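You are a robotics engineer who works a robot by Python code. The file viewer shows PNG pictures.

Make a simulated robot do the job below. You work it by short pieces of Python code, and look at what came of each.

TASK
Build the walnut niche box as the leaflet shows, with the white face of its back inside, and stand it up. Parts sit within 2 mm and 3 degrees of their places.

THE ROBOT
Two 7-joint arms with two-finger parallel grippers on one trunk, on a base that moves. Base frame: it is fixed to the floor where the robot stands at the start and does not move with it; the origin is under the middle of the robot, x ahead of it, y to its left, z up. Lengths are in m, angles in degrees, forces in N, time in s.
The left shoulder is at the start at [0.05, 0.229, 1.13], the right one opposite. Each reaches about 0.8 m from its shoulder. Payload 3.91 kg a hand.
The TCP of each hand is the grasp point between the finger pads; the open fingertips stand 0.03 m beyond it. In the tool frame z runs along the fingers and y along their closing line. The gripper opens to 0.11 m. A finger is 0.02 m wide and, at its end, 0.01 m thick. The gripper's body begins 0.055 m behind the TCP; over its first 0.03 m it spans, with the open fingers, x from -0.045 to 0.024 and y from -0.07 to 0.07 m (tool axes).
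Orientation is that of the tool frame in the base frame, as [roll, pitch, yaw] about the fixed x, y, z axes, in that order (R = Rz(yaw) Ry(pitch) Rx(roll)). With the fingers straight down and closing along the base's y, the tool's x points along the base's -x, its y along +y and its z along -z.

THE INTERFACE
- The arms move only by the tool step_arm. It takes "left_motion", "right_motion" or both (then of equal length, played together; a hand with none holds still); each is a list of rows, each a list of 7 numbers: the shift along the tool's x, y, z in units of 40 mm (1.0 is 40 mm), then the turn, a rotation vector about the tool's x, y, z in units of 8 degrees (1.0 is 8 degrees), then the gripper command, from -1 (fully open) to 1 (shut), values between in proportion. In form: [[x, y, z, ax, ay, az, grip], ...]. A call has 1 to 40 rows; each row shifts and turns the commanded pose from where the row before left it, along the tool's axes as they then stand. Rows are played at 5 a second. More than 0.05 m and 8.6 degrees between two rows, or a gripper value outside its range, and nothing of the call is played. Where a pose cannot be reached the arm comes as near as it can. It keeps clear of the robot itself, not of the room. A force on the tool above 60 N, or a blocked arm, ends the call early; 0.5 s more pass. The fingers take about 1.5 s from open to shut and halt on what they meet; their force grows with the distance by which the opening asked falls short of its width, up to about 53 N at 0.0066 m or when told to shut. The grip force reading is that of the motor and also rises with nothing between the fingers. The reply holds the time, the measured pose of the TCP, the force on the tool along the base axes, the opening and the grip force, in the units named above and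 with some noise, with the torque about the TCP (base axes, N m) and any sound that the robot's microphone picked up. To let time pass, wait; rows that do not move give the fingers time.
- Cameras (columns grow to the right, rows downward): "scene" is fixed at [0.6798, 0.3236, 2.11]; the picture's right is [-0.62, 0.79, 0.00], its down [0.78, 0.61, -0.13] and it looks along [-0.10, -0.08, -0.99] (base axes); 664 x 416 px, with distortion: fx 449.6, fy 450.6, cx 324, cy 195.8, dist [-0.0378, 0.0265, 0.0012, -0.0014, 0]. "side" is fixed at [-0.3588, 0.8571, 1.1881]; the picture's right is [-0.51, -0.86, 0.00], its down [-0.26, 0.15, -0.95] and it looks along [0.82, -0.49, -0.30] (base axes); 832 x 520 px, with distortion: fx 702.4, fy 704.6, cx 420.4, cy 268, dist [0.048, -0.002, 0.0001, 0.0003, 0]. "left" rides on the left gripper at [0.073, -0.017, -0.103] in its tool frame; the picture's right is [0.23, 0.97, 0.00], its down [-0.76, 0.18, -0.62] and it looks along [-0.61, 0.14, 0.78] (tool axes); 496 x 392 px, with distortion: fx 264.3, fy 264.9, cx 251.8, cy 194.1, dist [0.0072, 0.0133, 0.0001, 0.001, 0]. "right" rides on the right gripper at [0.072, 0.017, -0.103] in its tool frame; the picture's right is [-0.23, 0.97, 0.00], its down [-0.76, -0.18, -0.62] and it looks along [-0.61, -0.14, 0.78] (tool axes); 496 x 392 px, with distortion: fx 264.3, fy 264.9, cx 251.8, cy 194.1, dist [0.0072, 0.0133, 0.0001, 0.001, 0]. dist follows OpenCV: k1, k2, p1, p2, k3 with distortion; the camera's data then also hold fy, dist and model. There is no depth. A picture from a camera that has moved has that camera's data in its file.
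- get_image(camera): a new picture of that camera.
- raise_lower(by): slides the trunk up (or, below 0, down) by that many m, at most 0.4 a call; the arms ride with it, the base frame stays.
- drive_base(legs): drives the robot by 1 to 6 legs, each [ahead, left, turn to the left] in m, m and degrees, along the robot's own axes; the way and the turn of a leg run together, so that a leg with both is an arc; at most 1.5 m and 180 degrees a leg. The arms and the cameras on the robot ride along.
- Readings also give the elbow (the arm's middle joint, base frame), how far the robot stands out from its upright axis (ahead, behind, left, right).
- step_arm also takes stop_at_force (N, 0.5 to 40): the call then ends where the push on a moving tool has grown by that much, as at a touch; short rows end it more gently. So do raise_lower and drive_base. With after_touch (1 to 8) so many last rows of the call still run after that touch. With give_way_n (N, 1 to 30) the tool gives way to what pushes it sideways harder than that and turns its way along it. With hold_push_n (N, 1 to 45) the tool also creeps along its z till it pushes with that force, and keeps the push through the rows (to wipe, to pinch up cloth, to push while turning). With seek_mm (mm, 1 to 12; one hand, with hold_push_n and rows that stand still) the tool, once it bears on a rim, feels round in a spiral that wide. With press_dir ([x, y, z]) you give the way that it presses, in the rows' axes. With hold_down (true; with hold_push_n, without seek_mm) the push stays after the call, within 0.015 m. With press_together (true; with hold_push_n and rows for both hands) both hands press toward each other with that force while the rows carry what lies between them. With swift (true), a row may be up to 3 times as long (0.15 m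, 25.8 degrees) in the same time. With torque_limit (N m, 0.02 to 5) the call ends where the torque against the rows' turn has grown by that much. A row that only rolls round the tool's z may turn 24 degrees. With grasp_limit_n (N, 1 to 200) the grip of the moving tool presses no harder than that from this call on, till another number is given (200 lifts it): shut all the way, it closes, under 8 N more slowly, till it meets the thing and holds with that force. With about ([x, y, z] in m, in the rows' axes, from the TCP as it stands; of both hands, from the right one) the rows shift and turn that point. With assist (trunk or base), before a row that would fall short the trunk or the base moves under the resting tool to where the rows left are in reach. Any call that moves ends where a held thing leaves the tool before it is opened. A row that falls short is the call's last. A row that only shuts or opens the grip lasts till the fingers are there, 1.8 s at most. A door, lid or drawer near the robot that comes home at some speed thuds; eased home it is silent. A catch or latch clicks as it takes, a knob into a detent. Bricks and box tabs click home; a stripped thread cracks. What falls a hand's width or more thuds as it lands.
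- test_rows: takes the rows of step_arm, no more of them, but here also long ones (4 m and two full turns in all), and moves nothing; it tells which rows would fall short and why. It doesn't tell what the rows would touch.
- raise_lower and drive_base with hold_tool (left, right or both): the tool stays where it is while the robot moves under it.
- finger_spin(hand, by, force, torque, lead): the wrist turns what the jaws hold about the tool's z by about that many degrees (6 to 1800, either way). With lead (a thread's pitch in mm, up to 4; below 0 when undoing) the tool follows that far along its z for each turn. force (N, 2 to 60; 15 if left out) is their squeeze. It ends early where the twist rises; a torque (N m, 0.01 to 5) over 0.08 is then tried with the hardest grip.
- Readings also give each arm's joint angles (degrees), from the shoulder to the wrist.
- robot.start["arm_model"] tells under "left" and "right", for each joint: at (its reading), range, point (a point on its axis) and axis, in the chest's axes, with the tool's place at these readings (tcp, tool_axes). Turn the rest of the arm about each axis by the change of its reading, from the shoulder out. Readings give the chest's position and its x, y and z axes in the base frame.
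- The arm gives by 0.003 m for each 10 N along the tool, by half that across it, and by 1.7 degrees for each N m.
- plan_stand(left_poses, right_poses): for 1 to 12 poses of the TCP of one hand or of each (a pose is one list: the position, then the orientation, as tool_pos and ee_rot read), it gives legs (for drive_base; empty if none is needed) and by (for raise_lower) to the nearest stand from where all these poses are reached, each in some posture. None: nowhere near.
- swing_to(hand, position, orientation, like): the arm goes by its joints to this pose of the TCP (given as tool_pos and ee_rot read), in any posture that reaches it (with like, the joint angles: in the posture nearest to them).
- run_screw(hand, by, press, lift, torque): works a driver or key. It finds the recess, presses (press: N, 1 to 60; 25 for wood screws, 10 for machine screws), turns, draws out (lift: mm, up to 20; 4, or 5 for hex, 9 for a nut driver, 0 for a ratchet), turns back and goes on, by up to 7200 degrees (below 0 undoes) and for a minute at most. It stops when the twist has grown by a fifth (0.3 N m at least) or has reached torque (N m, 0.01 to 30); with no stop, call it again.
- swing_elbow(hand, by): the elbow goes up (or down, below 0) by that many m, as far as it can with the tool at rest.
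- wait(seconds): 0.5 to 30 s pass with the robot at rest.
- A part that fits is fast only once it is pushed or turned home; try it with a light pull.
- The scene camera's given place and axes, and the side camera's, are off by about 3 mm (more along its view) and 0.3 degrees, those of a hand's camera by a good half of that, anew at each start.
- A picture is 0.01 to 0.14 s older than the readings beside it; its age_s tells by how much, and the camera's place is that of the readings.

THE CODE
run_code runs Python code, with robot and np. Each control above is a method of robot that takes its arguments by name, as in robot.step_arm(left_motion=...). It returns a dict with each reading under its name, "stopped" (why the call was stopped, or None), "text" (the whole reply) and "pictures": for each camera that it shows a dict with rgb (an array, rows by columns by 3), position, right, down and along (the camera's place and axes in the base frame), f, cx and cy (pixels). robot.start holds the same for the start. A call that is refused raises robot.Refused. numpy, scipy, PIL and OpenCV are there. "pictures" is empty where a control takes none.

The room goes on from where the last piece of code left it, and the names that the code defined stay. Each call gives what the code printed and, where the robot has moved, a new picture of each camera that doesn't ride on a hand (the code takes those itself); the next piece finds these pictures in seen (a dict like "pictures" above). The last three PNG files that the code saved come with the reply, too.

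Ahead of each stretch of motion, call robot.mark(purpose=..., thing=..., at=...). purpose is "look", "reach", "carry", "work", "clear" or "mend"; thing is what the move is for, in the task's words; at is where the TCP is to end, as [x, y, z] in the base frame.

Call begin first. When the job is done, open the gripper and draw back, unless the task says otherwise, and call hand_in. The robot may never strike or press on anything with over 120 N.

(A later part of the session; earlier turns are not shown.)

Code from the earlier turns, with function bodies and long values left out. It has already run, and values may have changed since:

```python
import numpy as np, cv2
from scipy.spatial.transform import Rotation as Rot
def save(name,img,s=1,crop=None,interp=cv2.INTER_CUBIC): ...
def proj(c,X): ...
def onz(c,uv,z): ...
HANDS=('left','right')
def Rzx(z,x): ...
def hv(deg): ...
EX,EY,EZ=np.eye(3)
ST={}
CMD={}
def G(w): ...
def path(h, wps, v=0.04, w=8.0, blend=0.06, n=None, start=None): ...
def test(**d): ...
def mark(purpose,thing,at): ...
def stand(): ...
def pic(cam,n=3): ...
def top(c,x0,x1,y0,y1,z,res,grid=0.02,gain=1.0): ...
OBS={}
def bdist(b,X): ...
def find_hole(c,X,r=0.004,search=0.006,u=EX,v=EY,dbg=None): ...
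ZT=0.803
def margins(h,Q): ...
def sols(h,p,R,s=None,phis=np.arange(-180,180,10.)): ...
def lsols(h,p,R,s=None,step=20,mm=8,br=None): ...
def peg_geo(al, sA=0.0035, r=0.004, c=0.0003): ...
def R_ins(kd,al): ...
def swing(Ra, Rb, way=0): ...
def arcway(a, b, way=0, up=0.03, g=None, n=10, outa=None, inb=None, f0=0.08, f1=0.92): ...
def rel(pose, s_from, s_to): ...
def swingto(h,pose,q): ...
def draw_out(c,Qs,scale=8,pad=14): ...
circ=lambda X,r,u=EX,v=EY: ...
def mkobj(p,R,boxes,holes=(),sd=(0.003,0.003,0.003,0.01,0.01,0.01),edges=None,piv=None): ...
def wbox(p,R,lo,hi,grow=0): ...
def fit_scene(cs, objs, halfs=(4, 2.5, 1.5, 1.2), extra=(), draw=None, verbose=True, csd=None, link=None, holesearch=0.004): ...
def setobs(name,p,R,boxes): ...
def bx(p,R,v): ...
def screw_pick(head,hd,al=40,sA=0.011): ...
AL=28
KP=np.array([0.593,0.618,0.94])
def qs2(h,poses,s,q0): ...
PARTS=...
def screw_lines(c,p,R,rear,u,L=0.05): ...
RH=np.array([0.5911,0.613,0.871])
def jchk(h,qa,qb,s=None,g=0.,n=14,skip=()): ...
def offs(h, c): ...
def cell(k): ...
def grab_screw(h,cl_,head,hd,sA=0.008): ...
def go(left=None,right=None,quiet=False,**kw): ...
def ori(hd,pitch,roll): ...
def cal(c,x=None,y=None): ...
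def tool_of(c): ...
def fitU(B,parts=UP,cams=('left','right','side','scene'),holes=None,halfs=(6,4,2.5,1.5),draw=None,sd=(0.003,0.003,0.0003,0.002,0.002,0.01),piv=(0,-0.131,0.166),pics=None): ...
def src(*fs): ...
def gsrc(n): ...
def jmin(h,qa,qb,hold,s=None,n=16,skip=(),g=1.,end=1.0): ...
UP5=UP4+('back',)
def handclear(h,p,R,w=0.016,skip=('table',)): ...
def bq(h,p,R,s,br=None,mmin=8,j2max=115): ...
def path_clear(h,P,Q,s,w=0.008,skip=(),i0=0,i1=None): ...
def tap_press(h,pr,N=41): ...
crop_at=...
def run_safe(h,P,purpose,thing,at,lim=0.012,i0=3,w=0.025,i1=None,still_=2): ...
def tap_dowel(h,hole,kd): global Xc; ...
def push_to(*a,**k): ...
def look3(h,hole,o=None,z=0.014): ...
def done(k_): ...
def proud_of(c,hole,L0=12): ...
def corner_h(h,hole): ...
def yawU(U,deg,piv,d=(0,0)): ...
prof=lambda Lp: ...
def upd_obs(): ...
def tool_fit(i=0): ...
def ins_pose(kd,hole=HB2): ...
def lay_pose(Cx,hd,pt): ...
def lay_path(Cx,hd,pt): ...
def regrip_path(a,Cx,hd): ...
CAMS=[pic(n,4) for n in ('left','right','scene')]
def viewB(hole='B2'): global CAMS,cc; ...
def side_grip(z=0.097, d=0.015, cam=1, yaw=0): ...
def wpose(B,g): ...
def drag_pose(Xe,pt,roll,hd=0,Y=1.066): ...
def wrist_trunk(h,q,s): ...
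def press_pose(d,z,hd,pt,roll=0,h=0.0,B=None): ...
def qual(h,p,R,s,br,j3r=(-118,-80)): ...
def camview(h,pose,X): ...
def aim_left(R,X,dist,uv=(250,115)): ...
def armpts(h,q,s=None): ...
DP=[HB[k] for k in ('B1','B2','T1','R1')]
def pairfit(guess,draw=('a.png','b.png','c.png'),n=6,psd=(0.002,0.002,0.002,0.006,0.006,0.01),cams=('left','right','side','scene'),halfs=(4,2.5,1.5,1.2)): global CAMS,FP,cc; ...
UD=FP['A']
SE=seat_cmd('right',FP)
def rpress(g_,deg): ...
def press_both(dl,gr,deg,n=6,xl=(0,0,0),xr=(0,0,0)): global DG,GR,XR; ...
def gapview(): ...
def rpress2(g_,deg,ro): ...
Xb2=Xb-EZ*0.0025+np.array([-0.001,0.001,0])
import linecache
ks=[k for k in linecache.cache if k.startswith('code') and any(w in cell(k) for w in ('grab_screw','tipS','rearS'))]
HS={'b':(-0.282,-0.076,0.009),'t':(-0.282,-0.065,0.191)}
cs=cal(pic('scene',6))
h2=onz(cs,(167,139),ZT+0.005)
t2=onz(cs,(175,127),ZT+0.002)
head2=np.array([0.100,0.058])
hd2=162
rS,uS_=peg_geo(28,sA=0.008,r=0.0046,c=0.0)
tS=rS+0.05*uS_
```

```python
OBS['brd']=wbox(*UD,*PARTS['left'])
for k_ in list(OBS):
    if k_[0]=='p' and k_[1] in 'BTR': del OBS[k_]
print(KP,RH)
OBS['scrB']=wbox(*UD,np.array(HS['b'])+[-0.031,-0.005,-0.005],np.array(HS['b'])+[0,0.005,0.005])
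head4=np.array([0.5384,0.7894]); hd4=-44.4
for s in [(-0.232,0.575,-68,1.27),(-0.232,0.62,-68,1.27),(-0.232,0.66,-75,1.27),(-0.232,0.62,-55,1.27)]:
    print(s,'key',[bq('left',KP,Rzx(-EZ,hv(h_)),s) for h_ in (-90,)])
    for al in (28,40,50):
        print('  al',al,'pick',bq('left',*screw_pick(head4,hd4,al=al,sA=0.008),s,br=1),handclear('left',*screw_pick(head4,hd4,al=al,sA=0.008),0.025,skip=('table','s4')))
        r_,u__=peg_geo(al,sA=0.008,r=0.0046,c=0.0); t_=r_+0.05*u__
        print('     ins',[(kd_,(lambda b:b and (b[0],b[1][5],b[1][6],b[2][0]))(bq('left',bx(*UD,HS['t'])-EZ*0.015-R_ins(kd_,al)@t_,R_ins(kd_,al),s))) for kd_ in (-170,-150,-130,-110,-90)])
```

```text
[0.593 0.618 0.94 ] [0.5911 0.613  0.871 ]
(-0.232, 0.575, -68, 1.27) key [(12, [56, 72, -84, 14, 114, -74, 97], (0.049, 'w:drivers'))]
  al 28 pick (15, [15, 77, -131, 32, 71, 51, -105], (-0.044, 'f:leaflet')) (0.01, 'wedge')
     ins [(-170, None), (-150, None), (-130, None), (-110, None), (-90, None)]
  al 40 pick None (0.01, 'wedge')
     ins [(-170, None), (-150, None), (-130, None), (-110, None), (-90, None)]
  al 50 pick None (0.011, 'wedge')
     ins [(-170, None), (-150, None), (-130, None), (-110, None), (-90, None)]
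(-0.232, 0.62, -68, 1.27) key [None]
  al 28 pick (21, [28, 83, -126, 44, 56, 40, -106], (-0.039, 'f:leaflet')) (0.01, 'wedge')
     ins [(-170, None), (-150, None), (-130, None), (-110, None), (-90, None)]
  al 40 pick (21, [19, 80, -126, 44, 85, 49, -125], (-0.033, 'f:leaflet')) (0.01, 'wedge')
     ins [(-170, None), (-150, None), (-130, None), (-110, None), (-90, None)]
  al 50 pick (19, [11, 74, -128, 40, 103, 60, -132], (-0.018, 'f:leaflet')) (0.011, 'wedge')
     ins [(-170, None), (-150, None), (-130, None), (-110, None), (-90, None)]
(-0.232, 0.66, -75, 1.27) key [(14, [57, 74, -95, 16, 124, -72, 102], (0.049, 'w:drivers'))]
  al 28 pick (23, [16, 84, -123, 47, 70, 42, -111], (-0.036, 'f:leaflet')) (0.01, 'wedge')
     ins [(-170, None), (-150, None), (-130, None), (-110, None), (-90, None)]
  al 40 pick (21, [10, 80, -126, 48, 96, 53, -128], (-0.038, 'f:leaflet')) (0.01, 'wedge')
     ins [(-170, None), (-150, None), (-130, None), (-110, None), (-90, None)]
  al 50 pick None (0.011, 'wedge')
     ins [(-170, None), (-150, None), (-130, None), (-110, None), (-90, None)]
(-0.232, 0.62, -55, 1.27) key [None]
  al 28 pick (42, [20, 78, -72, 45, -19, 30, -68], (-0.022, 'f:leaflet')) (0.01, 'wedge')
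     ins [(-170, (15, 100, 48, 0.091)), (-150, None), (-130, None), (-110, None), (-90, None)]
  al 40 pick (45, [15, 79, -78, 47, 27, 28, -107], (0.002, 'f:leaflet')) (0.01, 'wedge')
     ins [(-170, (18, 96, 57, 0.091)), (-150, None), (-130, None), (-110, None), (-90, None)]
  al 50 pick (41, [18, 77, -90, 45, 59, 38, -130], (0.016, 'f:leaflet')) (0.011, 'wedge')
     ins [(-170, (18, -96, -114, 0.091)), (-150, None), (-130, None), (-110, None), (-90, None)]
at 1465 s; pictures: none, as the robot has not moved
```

```python
del OBS['scrB']
sL=(-0.238,1.0,-55); sNow=stand()+(ST['chest'][2],); sNow=(-0.272,0.363,21.5,1.26)
lM=(np.array([0.42,0.99,1.10]),ori(-44,55,0),G(0.03)); lC=rel(lM,sL+(1.26,),sNow); print(lC[0])
c0=CMD['left']; pa=Xb2+EZ*0.004; a=(pa+EZ*0.012,c0[1],1.)
PL=[(c0[0]+(pa-c0[0])*f_,c0[1],1.) for f_ in (0.3,0.65,1)]+[a]+path('left',arcway(a,lC,outa=(-0.02,0.03,0.06),inb=(0.02,-0.06,0.02),n=10),start=a,w=8.2,blend=0.01)
rel0=(SE[0]+EZ*0.0008,SE[1]); c1=CMD['right']; w_=G(0.034)
def lerpP(a,b,f_,g): return (a[0]+(b[0]-a[0])*f_,a[1]@Rot.from_rotvec(f_*Rot.from_matrix(a[1].T@b[1]).as_rotvec()).as_matrix(),g)
P0=[lerpP(c1,rel0,f_,1.) for f_ in (0.3,0.65,1)]+[rel0+(w_,),rel0+(w_,),(rel0[0]-rel0[1][:,2]*0.012,rel0[1],w_)]
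out=(rel0[0]-rel0[1][:,2]*0.055,rel0[1],w_)
pk=screw_pick(head2,hd2,al=AL,sA=0.008); lookR=(pk[0]+EZ*0.05,pk[1],G(0.03))
for way in (0,1):
    PR=P0+path('right',[out]+arcway(out,lookR,way=way,outa=(0.0,-0.15,0),inb=(0.02,0.0,0.12),n=12,f0=0.02),start=P0[-1],w=8.3,v=0.042,blend=0.02)
    r=qs2('right',PR+[pk+(0,)],None,ST['right']['q']); print(way,len(PR),r and (r['m'],r['m6'],r['tr'],r['jump'],r['q'].round(0),path_clear('right',PR,r['Q'],None,w=0.034,i0=8)))
r=qs2('left',PL,None,ST['left']['q']); print(len(PL),r['m'],r['m6'],r['q'].round(0),path_clear('left',PL,r['Q'],None,w=0.02,i0=4))
```

```text
[-0.1087  1.0005  1.1   ]
0 23 None
1 49 None
16 22 55 [  89.  106.  -91.  113. -103.   55.   22.] (0.028, 'brd', 4)
at 1465 s; pictures: none, as the robot has not moved
```

```python
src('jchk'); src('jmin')
r0=qs2('right',P0+[out],None,ST['right']['q']); qo=r0['q']; print(qo.round(0))
Q=sols('right',lookR[0],lookR[1],None,np.arange(-180,180,10.)); m=margins('right',Q)
for q,mm in zip(Q,m):
    if q[5]>0 and mm>15 and q[0]>20 and q[2]<0: print(q[:7].round(0),round(mm))
qp=np.array([55,80,-103,95,-76,62,-136.]); qp=qs2('right',[pk+(1.,)],None,qp)['q']
for k_ in 'tb':
    for kd_ in (45,60,75,90,105):
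        for way in (0,1):
            Ri=R_ins(kd_,AL); pre=(bx(*UD,HS[k_])+EZ*0.012-Ri@tS,Ri,1.); a=(pk[0]+EZ*0.014,pk[1],1.)
            if swing(pk[1],Ri,way)[1]>210: continue
            P=[a]+path('right',arcway(a,pre,way=way,outa=(0,0.03,0.25),inb=(-0.02,-0.12,0.08),n=14,f0=0.1,f1=0.92),start=a,w=8.2,v=0.042,blend=0.01)
            r=qs2('right',P+[(pre[0]-EZ*0.032,Ri,1.)],None,qp)
            print(k_,kd_,way,len(P),r and (r['m'],r['m6'],r['tr'],r['jump'],r['q'].round(0),path_clear('right',P,r['Q'],None,skip=('s2',))))
```

```text
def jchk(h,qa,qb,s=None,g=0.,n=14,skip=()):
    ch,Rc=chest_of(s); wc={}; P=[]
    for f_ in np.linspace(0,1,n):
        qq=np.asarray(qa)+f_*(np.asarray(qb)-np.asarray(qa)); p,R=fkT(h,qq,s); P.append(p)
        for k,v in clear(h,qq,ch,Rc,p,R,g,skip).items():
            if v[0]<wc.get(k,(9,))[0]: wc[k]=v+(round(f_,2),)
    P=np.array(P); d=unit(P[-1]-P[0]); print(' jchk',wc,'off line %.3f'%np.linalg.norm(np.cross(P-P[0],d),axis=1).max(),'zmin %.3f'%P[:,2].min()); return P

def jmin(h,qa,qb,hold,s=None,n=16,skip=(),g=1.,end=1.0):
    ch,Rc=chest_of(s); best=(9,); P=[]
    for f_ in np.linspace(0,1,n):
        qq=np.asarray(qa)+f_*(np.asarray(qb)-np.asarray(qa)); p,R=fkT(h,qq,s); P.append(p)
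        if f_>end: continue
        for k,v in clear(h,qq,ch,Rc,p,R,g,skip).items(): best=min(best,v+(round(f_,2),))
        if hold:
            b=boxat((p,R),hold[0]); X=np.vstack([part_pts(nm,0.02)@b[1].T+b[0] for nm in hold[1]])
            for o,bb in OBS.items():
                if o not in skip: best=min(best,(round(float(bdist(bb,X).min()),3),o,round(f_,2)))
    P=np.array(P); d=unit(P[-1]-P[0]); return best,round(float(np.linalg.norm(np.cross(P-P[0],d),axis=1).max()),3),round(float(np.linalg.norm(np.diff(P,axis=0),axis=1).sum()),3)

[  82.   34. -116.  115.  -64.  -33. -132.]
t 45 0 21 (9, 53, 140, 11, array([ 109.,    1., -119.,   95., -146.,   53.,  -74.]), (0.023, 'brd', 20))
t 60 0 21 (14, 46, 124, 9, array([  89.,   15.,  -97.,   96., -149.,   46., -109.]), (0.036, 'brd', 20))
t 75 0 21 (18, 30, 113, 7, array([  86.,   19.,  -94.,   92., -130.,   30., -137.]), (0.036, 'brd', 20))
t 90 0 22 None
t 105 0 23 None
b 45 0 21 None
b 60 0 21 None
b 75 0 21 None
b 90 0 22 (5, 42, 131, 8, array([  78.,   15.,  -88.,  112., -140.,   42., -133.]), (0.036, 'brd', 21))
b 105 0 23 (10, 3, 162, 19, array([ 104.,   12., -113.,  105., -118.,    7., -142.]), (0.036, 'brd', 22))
at 1465 s; pictures: none, as the robot has not moved
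```

```python
lsols('right',lookR[0],lookR[1],None,step=10,mm=8)
print(qp.round(0)); r=qs2('right',[(pk[0]+EZ*z_,pk[1],0) for z_ in (0.01,0.03,0.05)],None,qp); print(r and r['q'].round(0))
```

```text
[  5.  85. -42. 103. 100. -72.  48.] phi -100.0 br 0.0 m 41 el [-0.01 -0.11  1.22] (0.147, 'w:s2')
    [-19.  78. -12. 103.  93. -80.  49.] phi -90.0 br 0.0 m 35 el [-0.04 -0.12  1.19] (0.147, 'w:s2')
    [-23.  71.  -2. 103.  87. -88.  49.] phi -80.0 br 0.0 m 27 el [-0.06 -0.11  1.16] (0.147, 'w:s2')
    [-23.  63.   4. 103.  81. -96.  48.] phi -70.0 br 0.0 m 19 el [-0.08 -0.1   1.12] (0.147, 'w:s2')
    [ -21.   55.    9.  103.   75. -104.   46.] phi -60.0 br 0.0 m 11 el [-0.09 -0.09  1.09] (0.147, 'w:s2')
    [  53.  -14.   94.  103.  -75. -103.  -54.] phi 80.0 br 0.0 m 9 el [0.06 0.31 1.08] (0.147, 'w:s2')
    [ 61. -13. 102. 103. -81. -96. -55.] phi 90.0 br 0.0 m 10 el [0.09 0.31 1.11] (0.147, 'w:s2')
    [ 69. -11. 110. 103. -88. -88. -56.] phi 100.0 br 0.0 m 12 el [0.11 0.31 1.15] (0.147, 'w:s2')
    [ 76.  -8. 117. 103. -94. -80. -56.] phi 110.0 br 0.0 m 15 el [0.12 0.3  1.18] (0.147, 'w:s2')
    [  82.   -4.  124.  103. -100.  -72.  -55.] phi 120.0 br 0.0 m 19 el [0.14 0.28 1.21] (0.147, 'w:s2')
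    [  89.    1.  131.  103. -107.  -64.  -53.] phi 130.0 br 0.0 m 16 el [0.15 0.26 1.24] (0.147, 'w:s2')
    [  94.    6.  137.  103. -115.  -57.  -50.] phi 140.0 br 0.0 m 10 el [0.16 0.23 1.27] (0.147, 'w:s2')
    [   5.   85.  -42.  103.  -80.   72. -132.] phi -100.0 br 1.0 m 40 el [-0.01 -0.11  1.22] (0.147, 'w:s2')
    [ -19.   78.  -12.  103.  -87.   80. -131.] phi -90.0 br 1.0 m 35 el [-0.04 -0.12  1.19] (0.147, 'w:s2')
    [ -23.   71.   -2.  103.  -93.   88. -131.] phi -80.0 br 1.0 m 27 el [-0.06 -0.11  1.16] (0.147, 'w:s2')
    [ -23.   63.    4.  103.  -99.   96. -132.] phi -70.0 br 1.0 m 19 el [-0.08 -0.1   1.12] (0.147, 'w:s2')
    [ -21.   55.    9.  103. -105.  104. -134.] phi -60.0 br 1.0 m 11 el [-0.09 -0.09  1.09] (0.147, 'w:s2')
    [ 53. -14.  94. 103. 105. 103. 126.] phi 80.0 br 1.0 m 9 el [0.06 0.31 1.08] (0.147, 'w:s2')
    [ 61. -13. 102. 103.  99.  96. 125.] phi 90.0 br 1.0 m 10 el [0.09 0.31 1.11] (0.147, 'w:s2')
    [ 69. -11. 110. 103.  92.  88. 124.] phi 100.0 br 1.0 m 12 el [0.11 0.31 1.15] (0.147, 'w:s2')
    [ 76.  -8. 117. 103.  86.  80. 124.] phi 110.0 br 1.0 m 15 el [0.12 0.3  1.18] (0.147, 'w:s2')
    [ 82.  -4. 124. 103.  80.  72. 125.] phi 120.0 br 1.0 m 19 el [0.14 0.28 1.21] (0.147, 'w:s2')
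    [ 89.   1. 131. 103.  73.  64. 127.] phi 130.0 br 1.0 m 16 el [0.15 0.26 1.24] (0.147, 'w:s2')
    [ 94.   6. 137. 103.  65.  57. 130.] phi 140.0 br 1.0 m 10 el [0.16 0.23 1.27] (0.147, 'w:s2')
    [-58. 110.   1. 103. 123. -50.  38.] phi -130.0 br 2.0 m 8 el [ 0.06 -0.07  1.3 ] (0.147, 'w:s2')
    [ -58.  110.    1.  103.  -57.   50. -142.] phi -130.0 br 3.0 m 8 el [ 0.06 -0.07  1.3 ] (0.147, 'w:s2')
[  53.   80. -101.   95.  -76.   62. -136.]
[  53.   87.  -93.  103.  -77.   69. -133.]
at 1465 s; pictures: none, as the robot has not moved
```

```python
qL=r['q']; qL=np.array([62,87,-102,103,-77,68,-133.]); qL=qs2('right',[lookR],None,qL)['q']; print(qL.round(0))
P=jchk('right',qo,qL,g=G(0.034)); print(P.round(3)[::2]); print(jmin('right',qo,qL,None,g=G(0.034)))
```

```text
[  60.   87. -101.  103.  -77.   68. -133.]
 jchk {'arm': (0.132, 'w:brd', np.float64(0.0)), 'hand': (0.087, 'h:batten', np.float64(0.54)), 'finger': (0.018, 'f:brd', np.float64(0.0))} off line 0.102 zmin 0.872
[[0.105 0.569 1.092]
 [0.133 0.529 1.04 ]
 [0.154 0.471 0.987]
 [0.165 0.397 0.938]
 [0.163 0.309 0.899]
 [0.147 0.21  0.876]
 [0.117 0.109 0.874]]
((0.018, 'f:brd', np.float64(0.0)), 0.102, 0.602)
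at 1465 s; pictures: none, as the robot has not moved
```

```python
PR=P0+path('right',[out],start=P0[-1],v=0.025)
lW=(np.array([-0.03,0.84,1.16]),ori(-25,50,0),G(0.03))
PL=[(c0[0]+(pa-c0[0])*f_,c0[1],1.) for f_ in (0.3,0.65,1)]; a=(pa+EZ*0.012,c0[1],1.); PL+=[a]+path('left',arcway(a,lW,outa=(-0.01,0.02,0.03),inb=(0.02,-0.03,0.01),n=8),start=a,w=8.2,blend=0.01)
print(len(PL),len(PR)); r=qs2('left',PL,None,ST['left']['q']); print(r['m'],r['q'].round(0))
lookR=(pk[0]+EZ*0.06,pk[1],w_); qL=qs2('right',[lookR],None,qL)['q']
if test(left=PL,right=PR):
    mark('clear','left side',out[0]); r=go(left=PL,right=PR)
    if not r['stopped']:
        print(jmin('right',ST['right']['q'],qL,None,g=w_))
        gapview()
```

```text
9 9
24 [ 99.  96. -90. 118. -69.  62. -28.]
test(9 rows): every row is in reach
t 1467.6 stopped None chest [-0.2713  0.3638  1.2596] head 21.5 {"left joints allow a turn about the tool's z of": [140.0, -190.0], "right joints allow a turn about the tool's z of": [360.0, -60.0], 'stops so far': '4, the hardest at 93 N'}
  left p [-0.0316  0.8379  1.1607] z [ 0.583 -0.271 -0.766] x [ 0.693 -0.327  0.643] err mm [-1.6 -2.1  0.7] deg [ 0.1 -0.1 -0.1]
     F [-0.3  0.8  0.3] M [-0.01  0.02  0.03] w 0.0301 gf 0.2 q [ 116.   97. -105.  120.  -71.   65.  -26.] el [-0.436  0.882  1.245]
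  right p [0.1053 0.5684 1.0905] z [ 0.078  0.997 -0.002] x [-0.997  0.078 -0.005] err mm [ 0.3 -1.  -1.2] deg [-0.3 -0.  -0.1]
     F [-0.1 -0.2  0.9] M [-0.02 -0.01 -0.01] w 0.0333 gf 0.1 q [  91.   30. -126.  117.  -63.  -40. -127.] el [0.167 0.138 1.252]
((0.02, 'f:brd', np.float64(0.0)), 0.103, 0.598)
at 1468 s; pictures: scene, side, a.png
```

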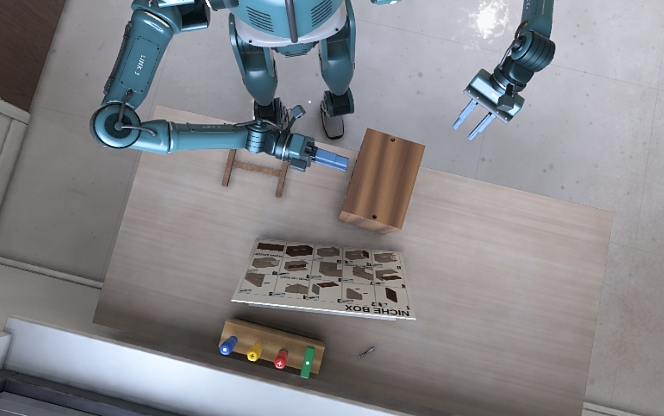

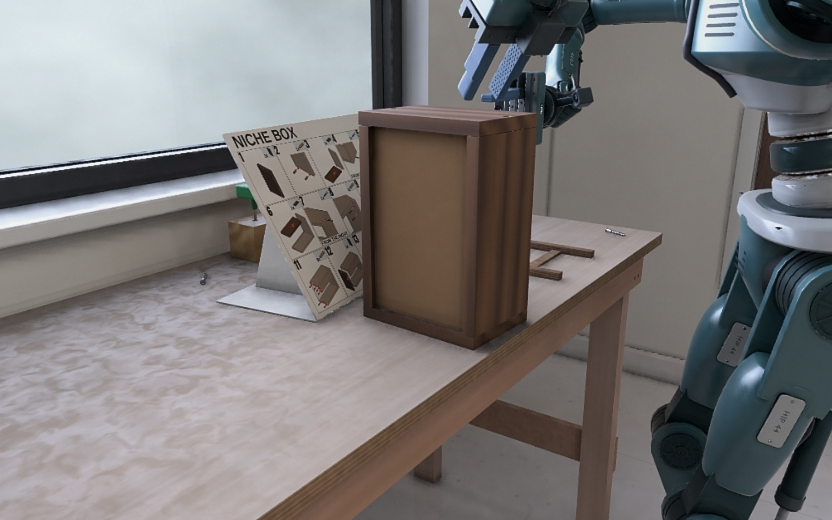

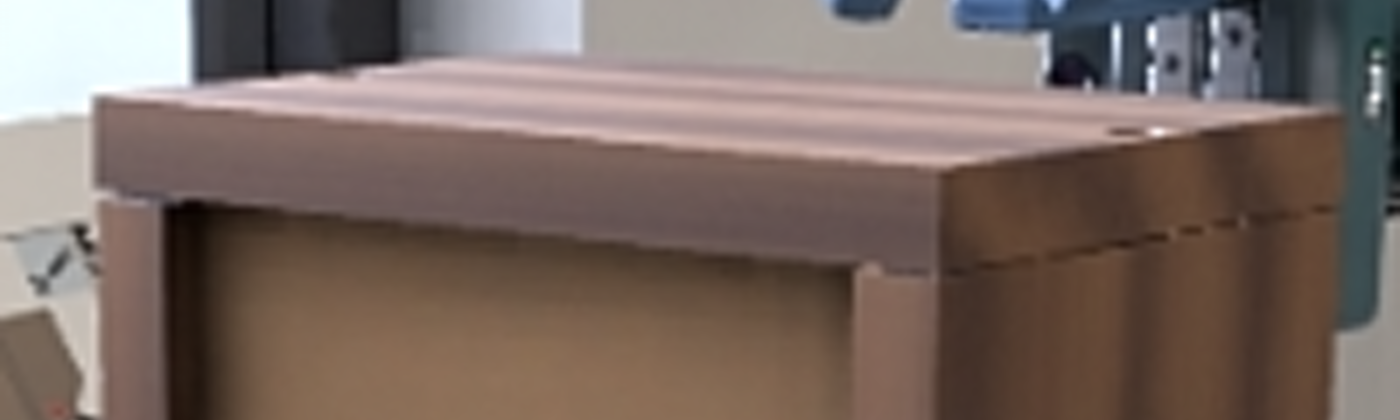

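```python
mark('reach','screw',pk[0]); r=swingto('right',lookR,qL); print(r['stopped'])
cl=pic('right',4); save('a.png',cl['rgb'],2); save('b.png',top(cal(cl),0.035,0.115,0.035,0.095,ZT+0.0045,0.00007,grid=0.005,gain=1.2)); print(offs('right',cl))
```

```text
t 1471.3 stopped None chest [-0.2708  0.3654  1.258 ] head 21.5 {'stops so far': '4, the hardest at 93 N'}
  right p [0.0981 0.0598 0.8911] z [-0.446  0.146 -0.883] x [-0.838  0.277  0.469] err mm [ 0.7  1.  -0.3] deg [-0.1  0.  -0.2]
     F [ 0.3 -0.6  0.1] M [ 0.   -0.02 -0.02] w 0.0333 gf 0.1 q [  65.   89. -104.  105.  -77.   70. -133.] el [-0.008 -0.112  1.247]
None
[ 0.0011 -0.0002  0.0003]
at 1471 s; pictures: scene, side, a.png, b.png
```

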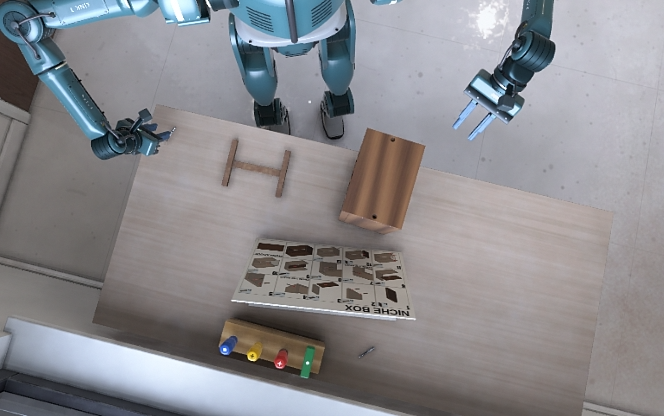

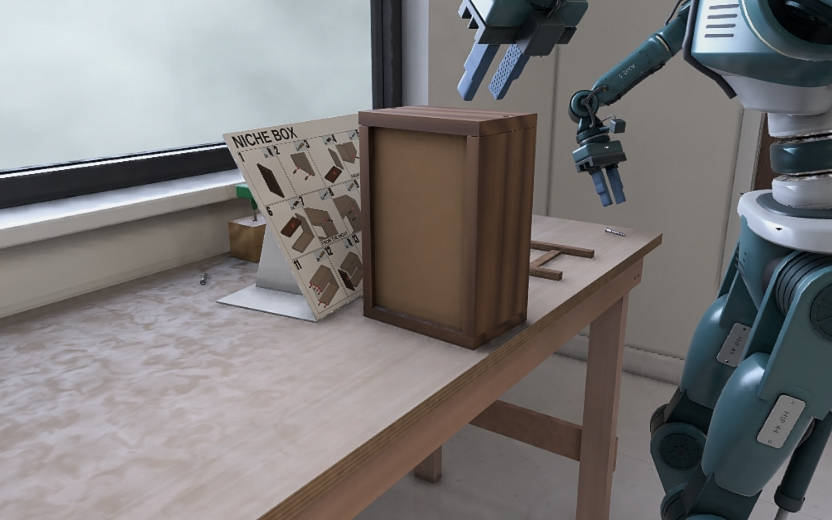

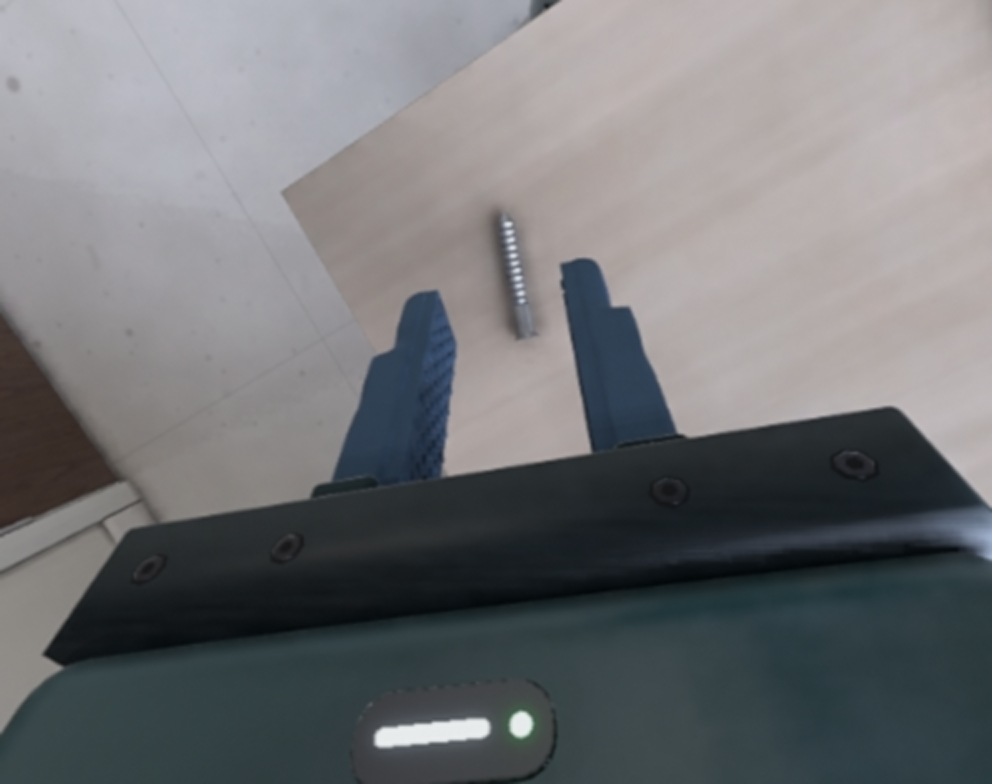

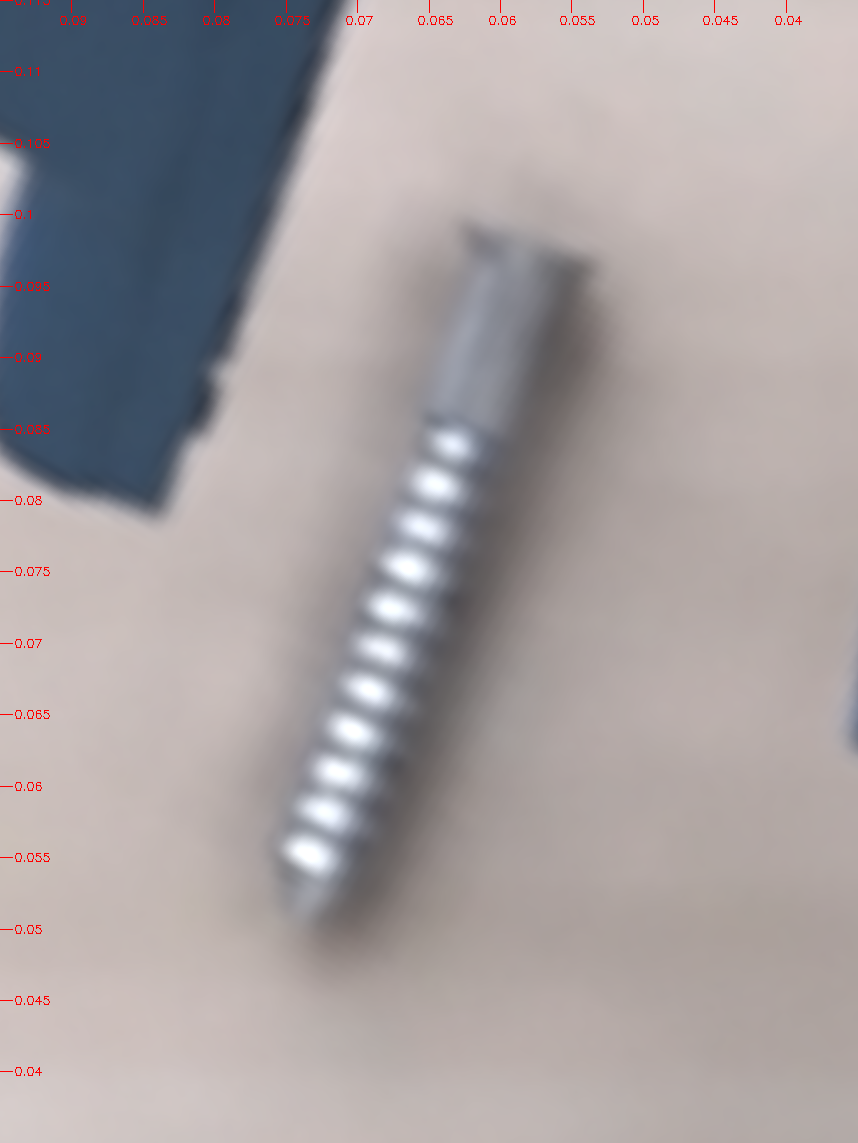

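```python
r=grab_screw('right',cl,(0.0980,0.0579),161.2)
cl=pic('right',4); c=cal(cl); tp,tR=tool_of(c); rearS,uS=peg_geo(AL,sA=0.008,r=0.0046,c=0.); tipS=rearS+0.05*uS
save('a.png',draw_out(c,screw_lines(c,tp,tR,rearS,uS),scale=8,pad=25)); print(ST['right']['q'].round(0))
```

```text
grab F [ 0.1 -0.6 -0.3] w 0.0053 corner z 0.0001 None
[  59.   82. -107.   96.  -75.   61. -136.]
at 1474 s; pictures: scene, side, a.png
```

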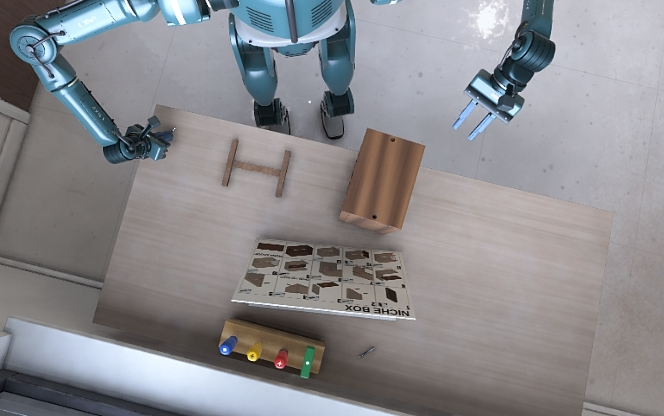

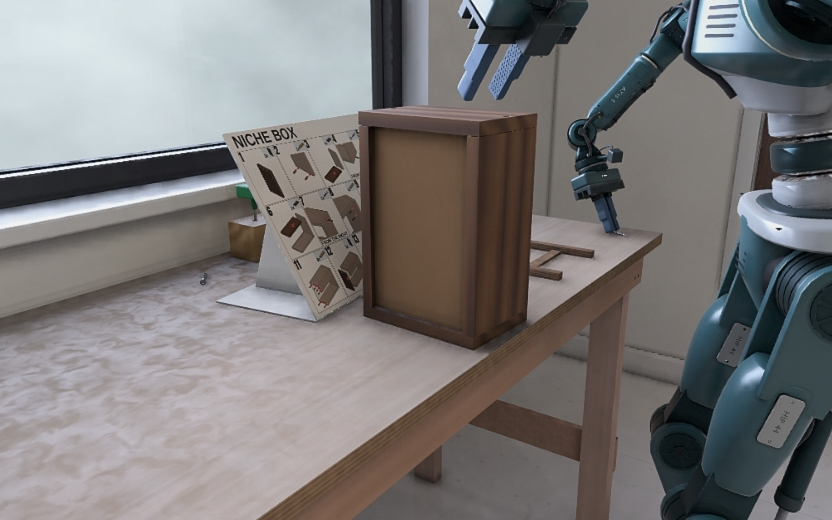

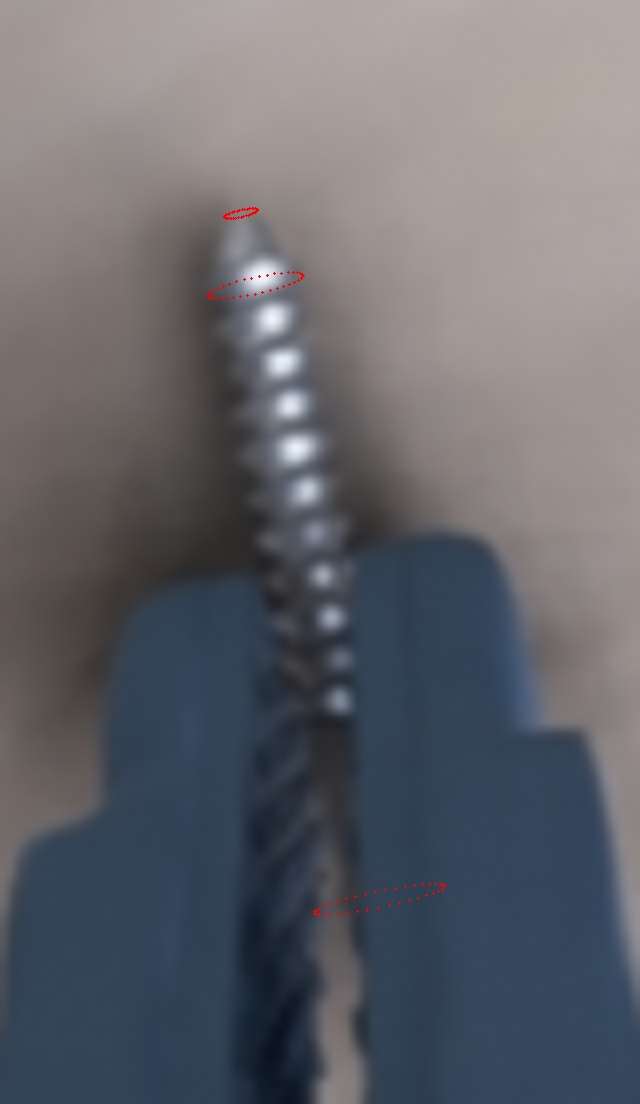

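```python
UP6=UP5+('left',); holesBox=[(HS['b'],(-1,0,0),0.0045),(HS['t'],(-1,0,0),0.0045)]
Un,_,cc=fitU(UD,parts=UP6,holes=[],halfs=(4,2.5,1.5),sd=(0.002,0.002,0.0002,0.0005,0.0005,0.006),piv=(-0.264,-0.07,0.1),pics=[pic('side',4),pic('scene',4)]); UD=Un
def upd_box():
    for k_ in ('U','U1','U2','U3','U4','U5','brd'): OBS.pop(k_,None)
    setobs('U',*UD,[PARTS[n] for n in UP6])
upd_box(); OBS.pop('s2',None)
kd=72; Ht=bx(*UD,HS['t'])+EZ*0.0012; Ri=R_ins(kd,AL); pre=(Ht+EZ*0.012-Ri@tipS,Ri,1.); c0=CMD['right']; a=(c0[0]+EZ*0.014,c0[1],1.)
P=[a]+path('right',arcway(a,pre,way=0,outa=(0,0.03,0.25),inb=(-0.02,-0.12,0.09),n=14,f0=0.1,f1=0.92),start=a,w=8.2,v=0.042,blend=0.01)
tips=np.array([p_[0]+p_[1]@tipS for p_ in P]); print('tip clr',min(bdist(OBS[o],tips[1:-1]).min() for o in OBS))
ok=run_safe('right',P,'carry','screw',pre[0]-EZ*0.032,i0=1,w=0.01)
def screw_check(h,H,kd):
    cl=pic(h,4); c=cal(cl); tp,tR=tool_of(c); tipw=tp+tR@tipS
    Xh,r_,ct=find_hole(c,H,r=0.005,search=0.005); print(Xh,r_,ct,'tip',tipw,'lat %.1f along %.1f'%((Xh-tipw)@hv(kd+90)*1e3,(Xh-tipw)@hv(kd)*1e3),'by model lat %.1f along %.1f h %.1f'%((H-tipw)@hv(kd+90)*1e3,(H-tipw)@hv(kd)*1e3,(tipw-H)[2]*1e3))
    save('a.png',draw_out(c,screw_lines(c,tp,tR,rearS,uS)[1:]+[proj(c,circ(Xh,0.0052))],scale=12,pad=25))
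    cd=cal(pic('side',4)); save('b.png',draw_out(cd,screw_lines(cd,tp,tR,rearS,uS)[1:]+[proj(cd,circ(H,0.0052))],scale=16,pad=15))
if ok: screw_check('right',Ht,kd)
```

```text
U moved [-1.3  0.7  0. ] [ 0.01 -0.   -0.07] sd [0.7 0.7 0.2] [0.02 0.02 0.05]
 cams [('side', [0.0, -0.9, -1.1]), ('scene', [0.3, 0.7, -0.1])]
 fits [('side', 'U', 141, 0.5), ('scene', 'U', 63, 1.4)]
tip clr 0.022470728922938235
21 m 16 m6 39 [  86.   20.  -87.   96. -131.   39. -136.] (0.038, 'U5', 20) (0.222, ('finger', 'hand', 20))
test(21 rows): every row is in reach
t 1478.5 stopped None chest [-0.2704  0.364   1.2548] head 21.5 {'left_mean force': [-0.1, -0.07, 0.17], 'right_mean force': [-0.03, 0.25, -0.26], "right joints allow a turn about the tool's z of": [250.0, -100.0], 'stops so far': '4, the hardest at 93 N'}
  right p [0.1996 0.6602 1.1607] z [ 0.275  0.838 -0.471] x [-0.146 -0.448 -0.882] err mm [-0.8  1.3  0.3] deg [-0.1 -0.  -0.2]
     F [ 0.9 -0.5  0.4] M [-0.02  0.01  0.01] w 0.0053 gf 53.2 q [  87.   19.  -88.   95. -130.   39. -136.] el [0.167 0.203 1.241]
[0.2073 0.6778 1.1012] 0.004335924 58.181934 tip [0.2085 0.6863 1.1114] lat -1.5 along -8.5 by model lat -0.8 along -2.1 h 10.2
at 1478 s; pictures: scene, side, a.png, b.png
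```

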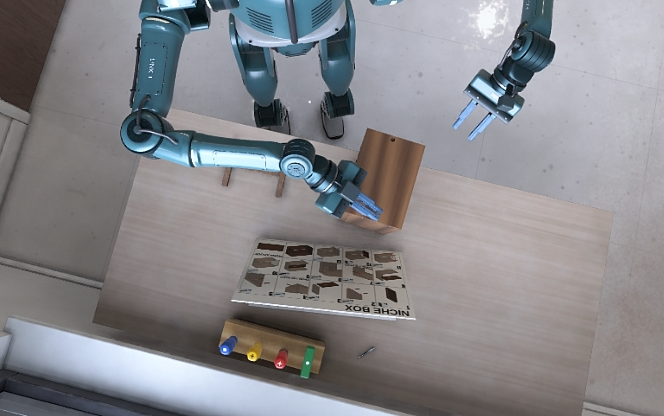

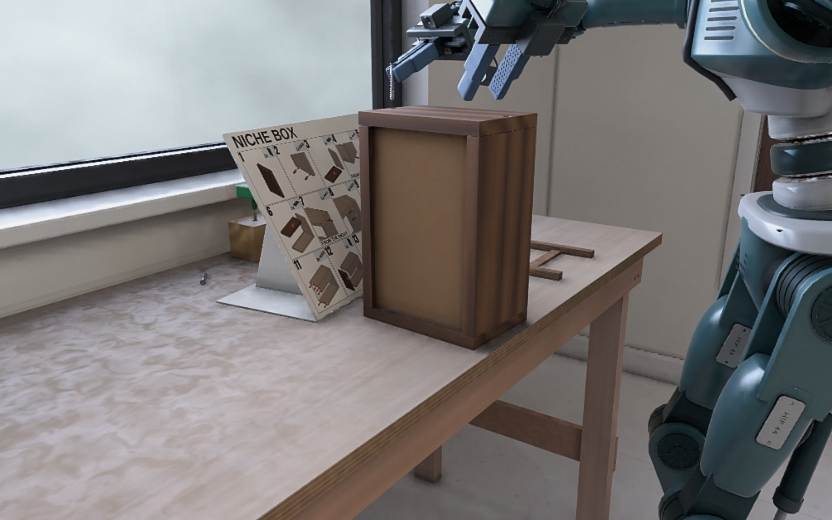

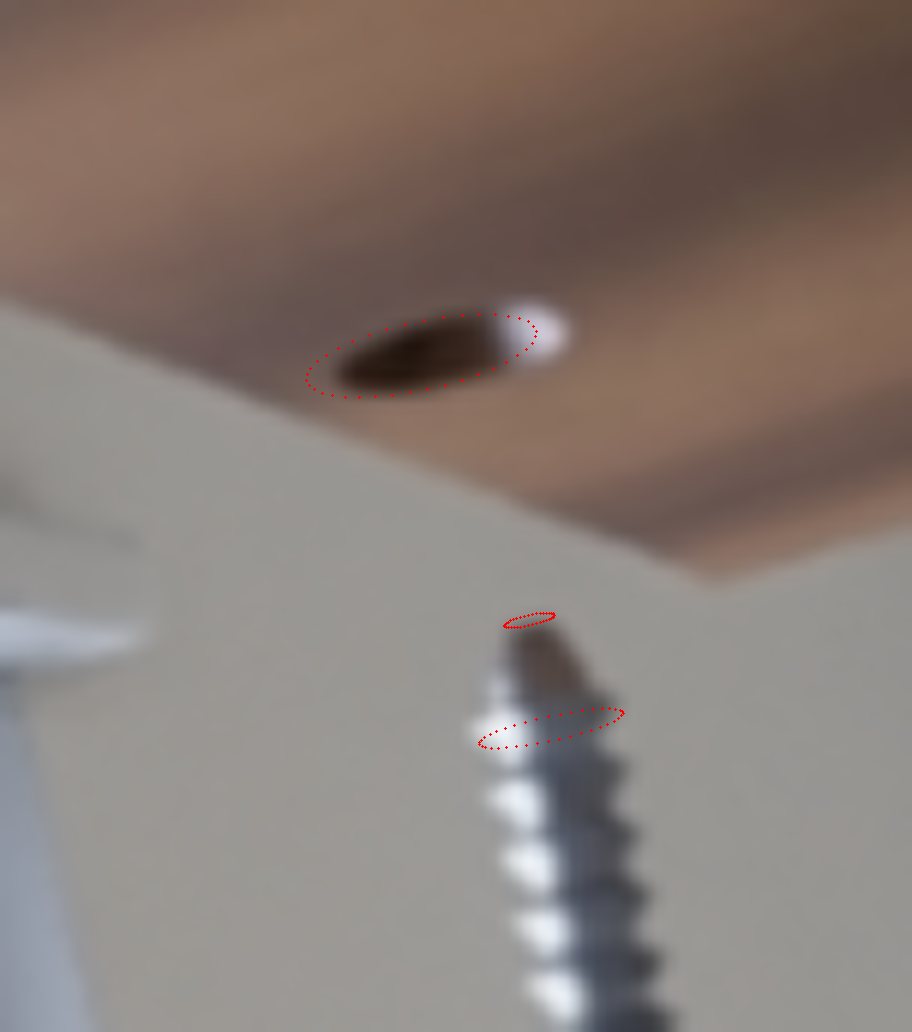

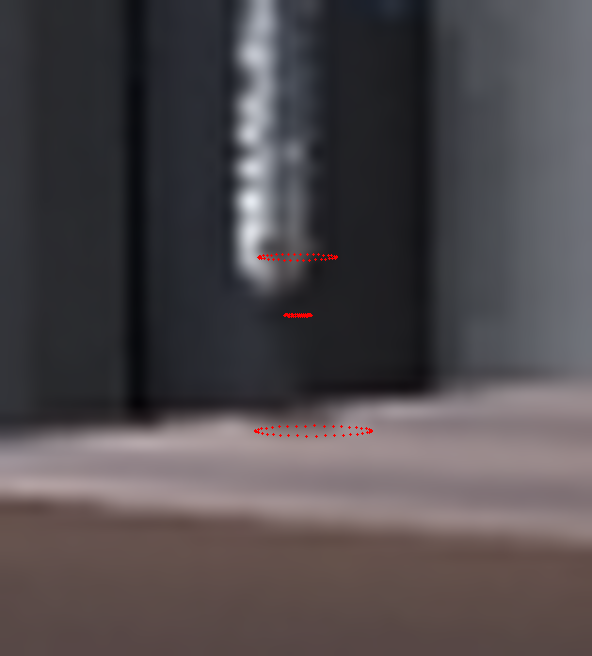

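```python
def screw_fit(h,key,kd,cams,guess=None):
    global cc,CAMS,FP
    CAMS=[pic(k,6) for k in cams]
    A=mkobj(*UD,[PARTS[n] for n in UP5],piv=(-0.264,-0.07,0.1),sd=(0.002,0.002,0.0002,0.0005,0.0005,0.005)); B=mkobj(*(guess or (UD[0]+EZ*0.0008,UD[1])),[PARTS['left']],piv=(-0.264,-0.07,0.1),sd=(0.002,0.002,0.001,0.006,0.006,0.005))
    def link(o,cs_):
        pa,Ra=o['A']; pb,Rb=o['B']; return np.concatenate([((Ra.T@(pb+Rb@np.array(v)-pa)-v)[1:])/0.00015 for v in DP])
    FP,cc=fit_scene(CAMS,{'A':A,'B':B},halfs=(4,2.5,1.5,1.2),link=link)
    pa,Ra=FP['A']; pb,Rb=FP['B']; print('gaps',[round(-(Ra.T@(pb+Rb@np.array(v)-pa)-v)[0]*1e3,1) for v in DP])
    H=bx(*FP['B'],HS[key]); tp,tR=tool_fit(0); tipw=tp+tR@tipS; print('lat %.1f along %.1f h %.1f'%((H-tipw)@hv(kd+90)*1e3,(H-tipw)@hv(kd)*1e3,(tipw-H)[2]*1e3))
    ims=[draw_out(c,screw_lines(c,tp,tR,rearS,uS)[(1 if c['name']==h else 0):]+[proj(c,circ(H,0.0052))],scale=9 if c['name'] in HANDS else 14,pad=15) for c in cc if c['name']!='scene' and (c['name'] not in HANDS or c['name']==h or 0<proj(c,H)[1]<260)]
    H_=max(i.shape[0] for i in ims); save('a.png',np.hstack([np.pad(i,((0,H_-i.shape[0]),(0,0),(0,0))) for i in ims]))
screw_fit('right','t',kd,('right','side','scene','left'))
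```

```text
A moved [ 0.2 -0.6 -0.1] [-0.   -0.    0.07] sd [0.5 0.5 0.2] [0.03 0.02 0.04]
B moved [ 0.2 -0.6  0. ] [-0.04 -0.19  0.07] sd [0.5 0.5 0.2] [0.05 0.05 0.05]
 relative sd [0.06 0.07 0.15]
 cams [('right', [0.5, 0.4, 1.2]), ('side', [-0.7, -0.1, -0.4]), ('scene', [0.1, -0.6, 0.8]), ('left', [-0.1, 0.3, -0.5])]
 fits [('right', 'B', 37, 0.3), ('side', 'A', 105, 0.3), ('side', 'B', 42, 0.3), ('scene', 'A', 16, 1.4), ('scene', 'B', 16, 1.1), ('left', 'A', 50, 0.2), ('left', 'B', 40, 0.3)]
gaps [np.float64(0.6), np.float64(0.6), np.float64(1.2), np.float64(1.2)]
lat -0.7 along -3.0 h 11.5
at 1478 s; pictures: a.png
```

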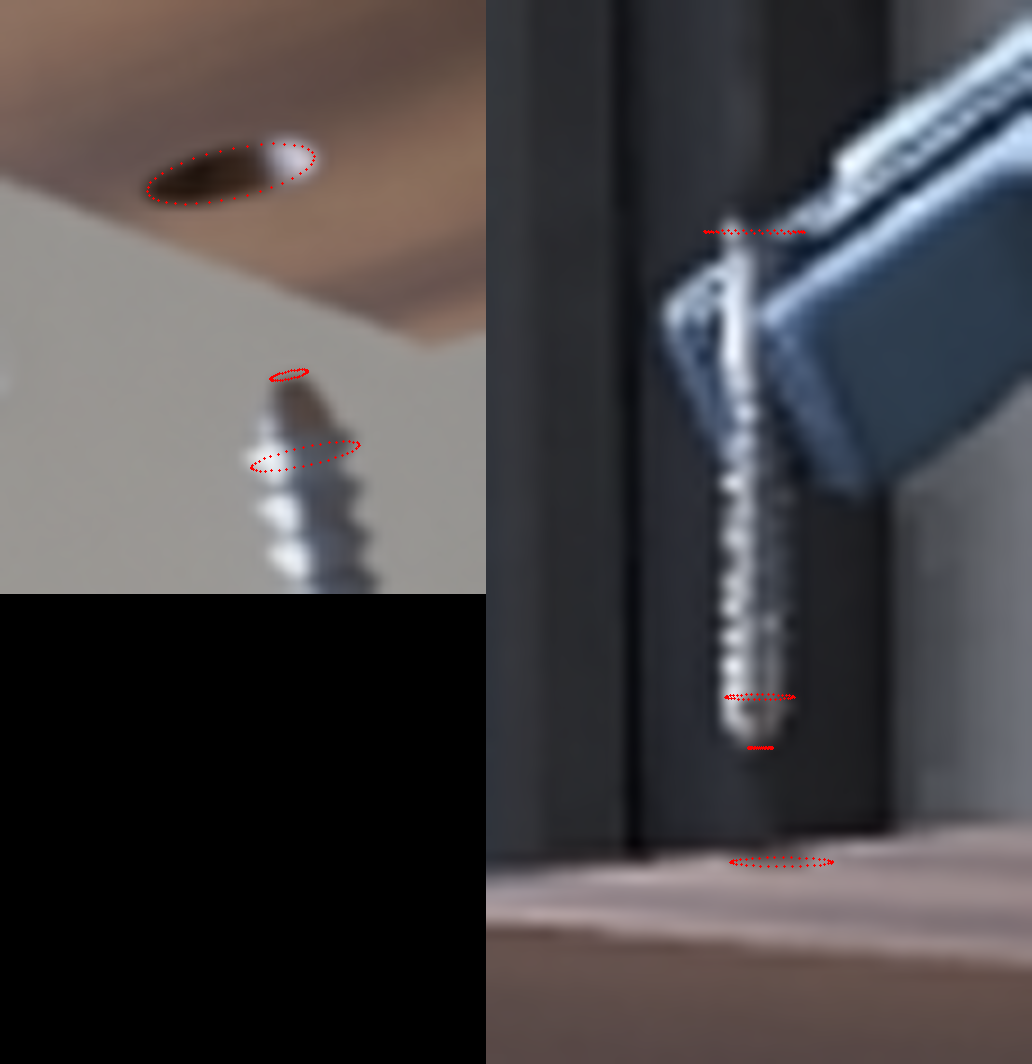

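```python
UD=FP['A']; c0=CMD['right']; p0=c0[0]+hv(kd+90)*(-0.0007)+hv(kd)*(-0.0034); z0=ST['right']['p'][2]
Pi=[(c0[0]+(p0-c0[0])*0.6-EZ*0.002,c0[1],1.)]+[(p0-EZ*d_,c0[1],1.) for d_ in (0.006,0.011,0.016,0.021,0.025,0.028,0.031,0.033,0.0345,0.0345,0.0345)]
mark('carry','screw',Pi[-1][0]); r=go(right=Pi,stop_at_force=6); print('in',(z0-ST['right']['p'][2])*1e3-11.5)
Ht=bx(*FP['B'],HS['t']); save('a.png',np.hstack([crop_at(cal(pic('right',3)),Ht+EZ*0.015,60,560),crop_at(cal(pic('side',3)),Ht+EZ*0.015,30,560)]))
```

```text
t 1481.0 stopped stopped in row 10 (right hand): the force on the tool changed by as much as was asked; the commanded pose now lies on the row's line, as far along as the tool got chest [-0.2703  0.3645  1.2548] head 21.5 {"right joints allow a turn about the tool's z of": [250.0, -100.0], 'stops so far': '4, the hardest at 93 N', 'stopped in row 10 (right hand)': "the force on the tool changed by as much as was asked; the commanded pose now lies on the row's line, as far along as the tool got"}
  right p [0.1997 0.6573 1.13  ] z [ 0.274  0.839 -0.469] x [-0.146 -0.446 -0.883] err mm [0. 0. 0.] deg [0. 0. 0.]
     F [ 0.7  3.5 -1.4] M [0.1  0.01 0.02] w 0.0053 gf 52.8 q [  83.   20.  -88.   96. -135.   37. -135.] el [0.163 0.196 1.223]
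in 19.200000000000173
at 1481 s; pictures: scene, side, a.png
```

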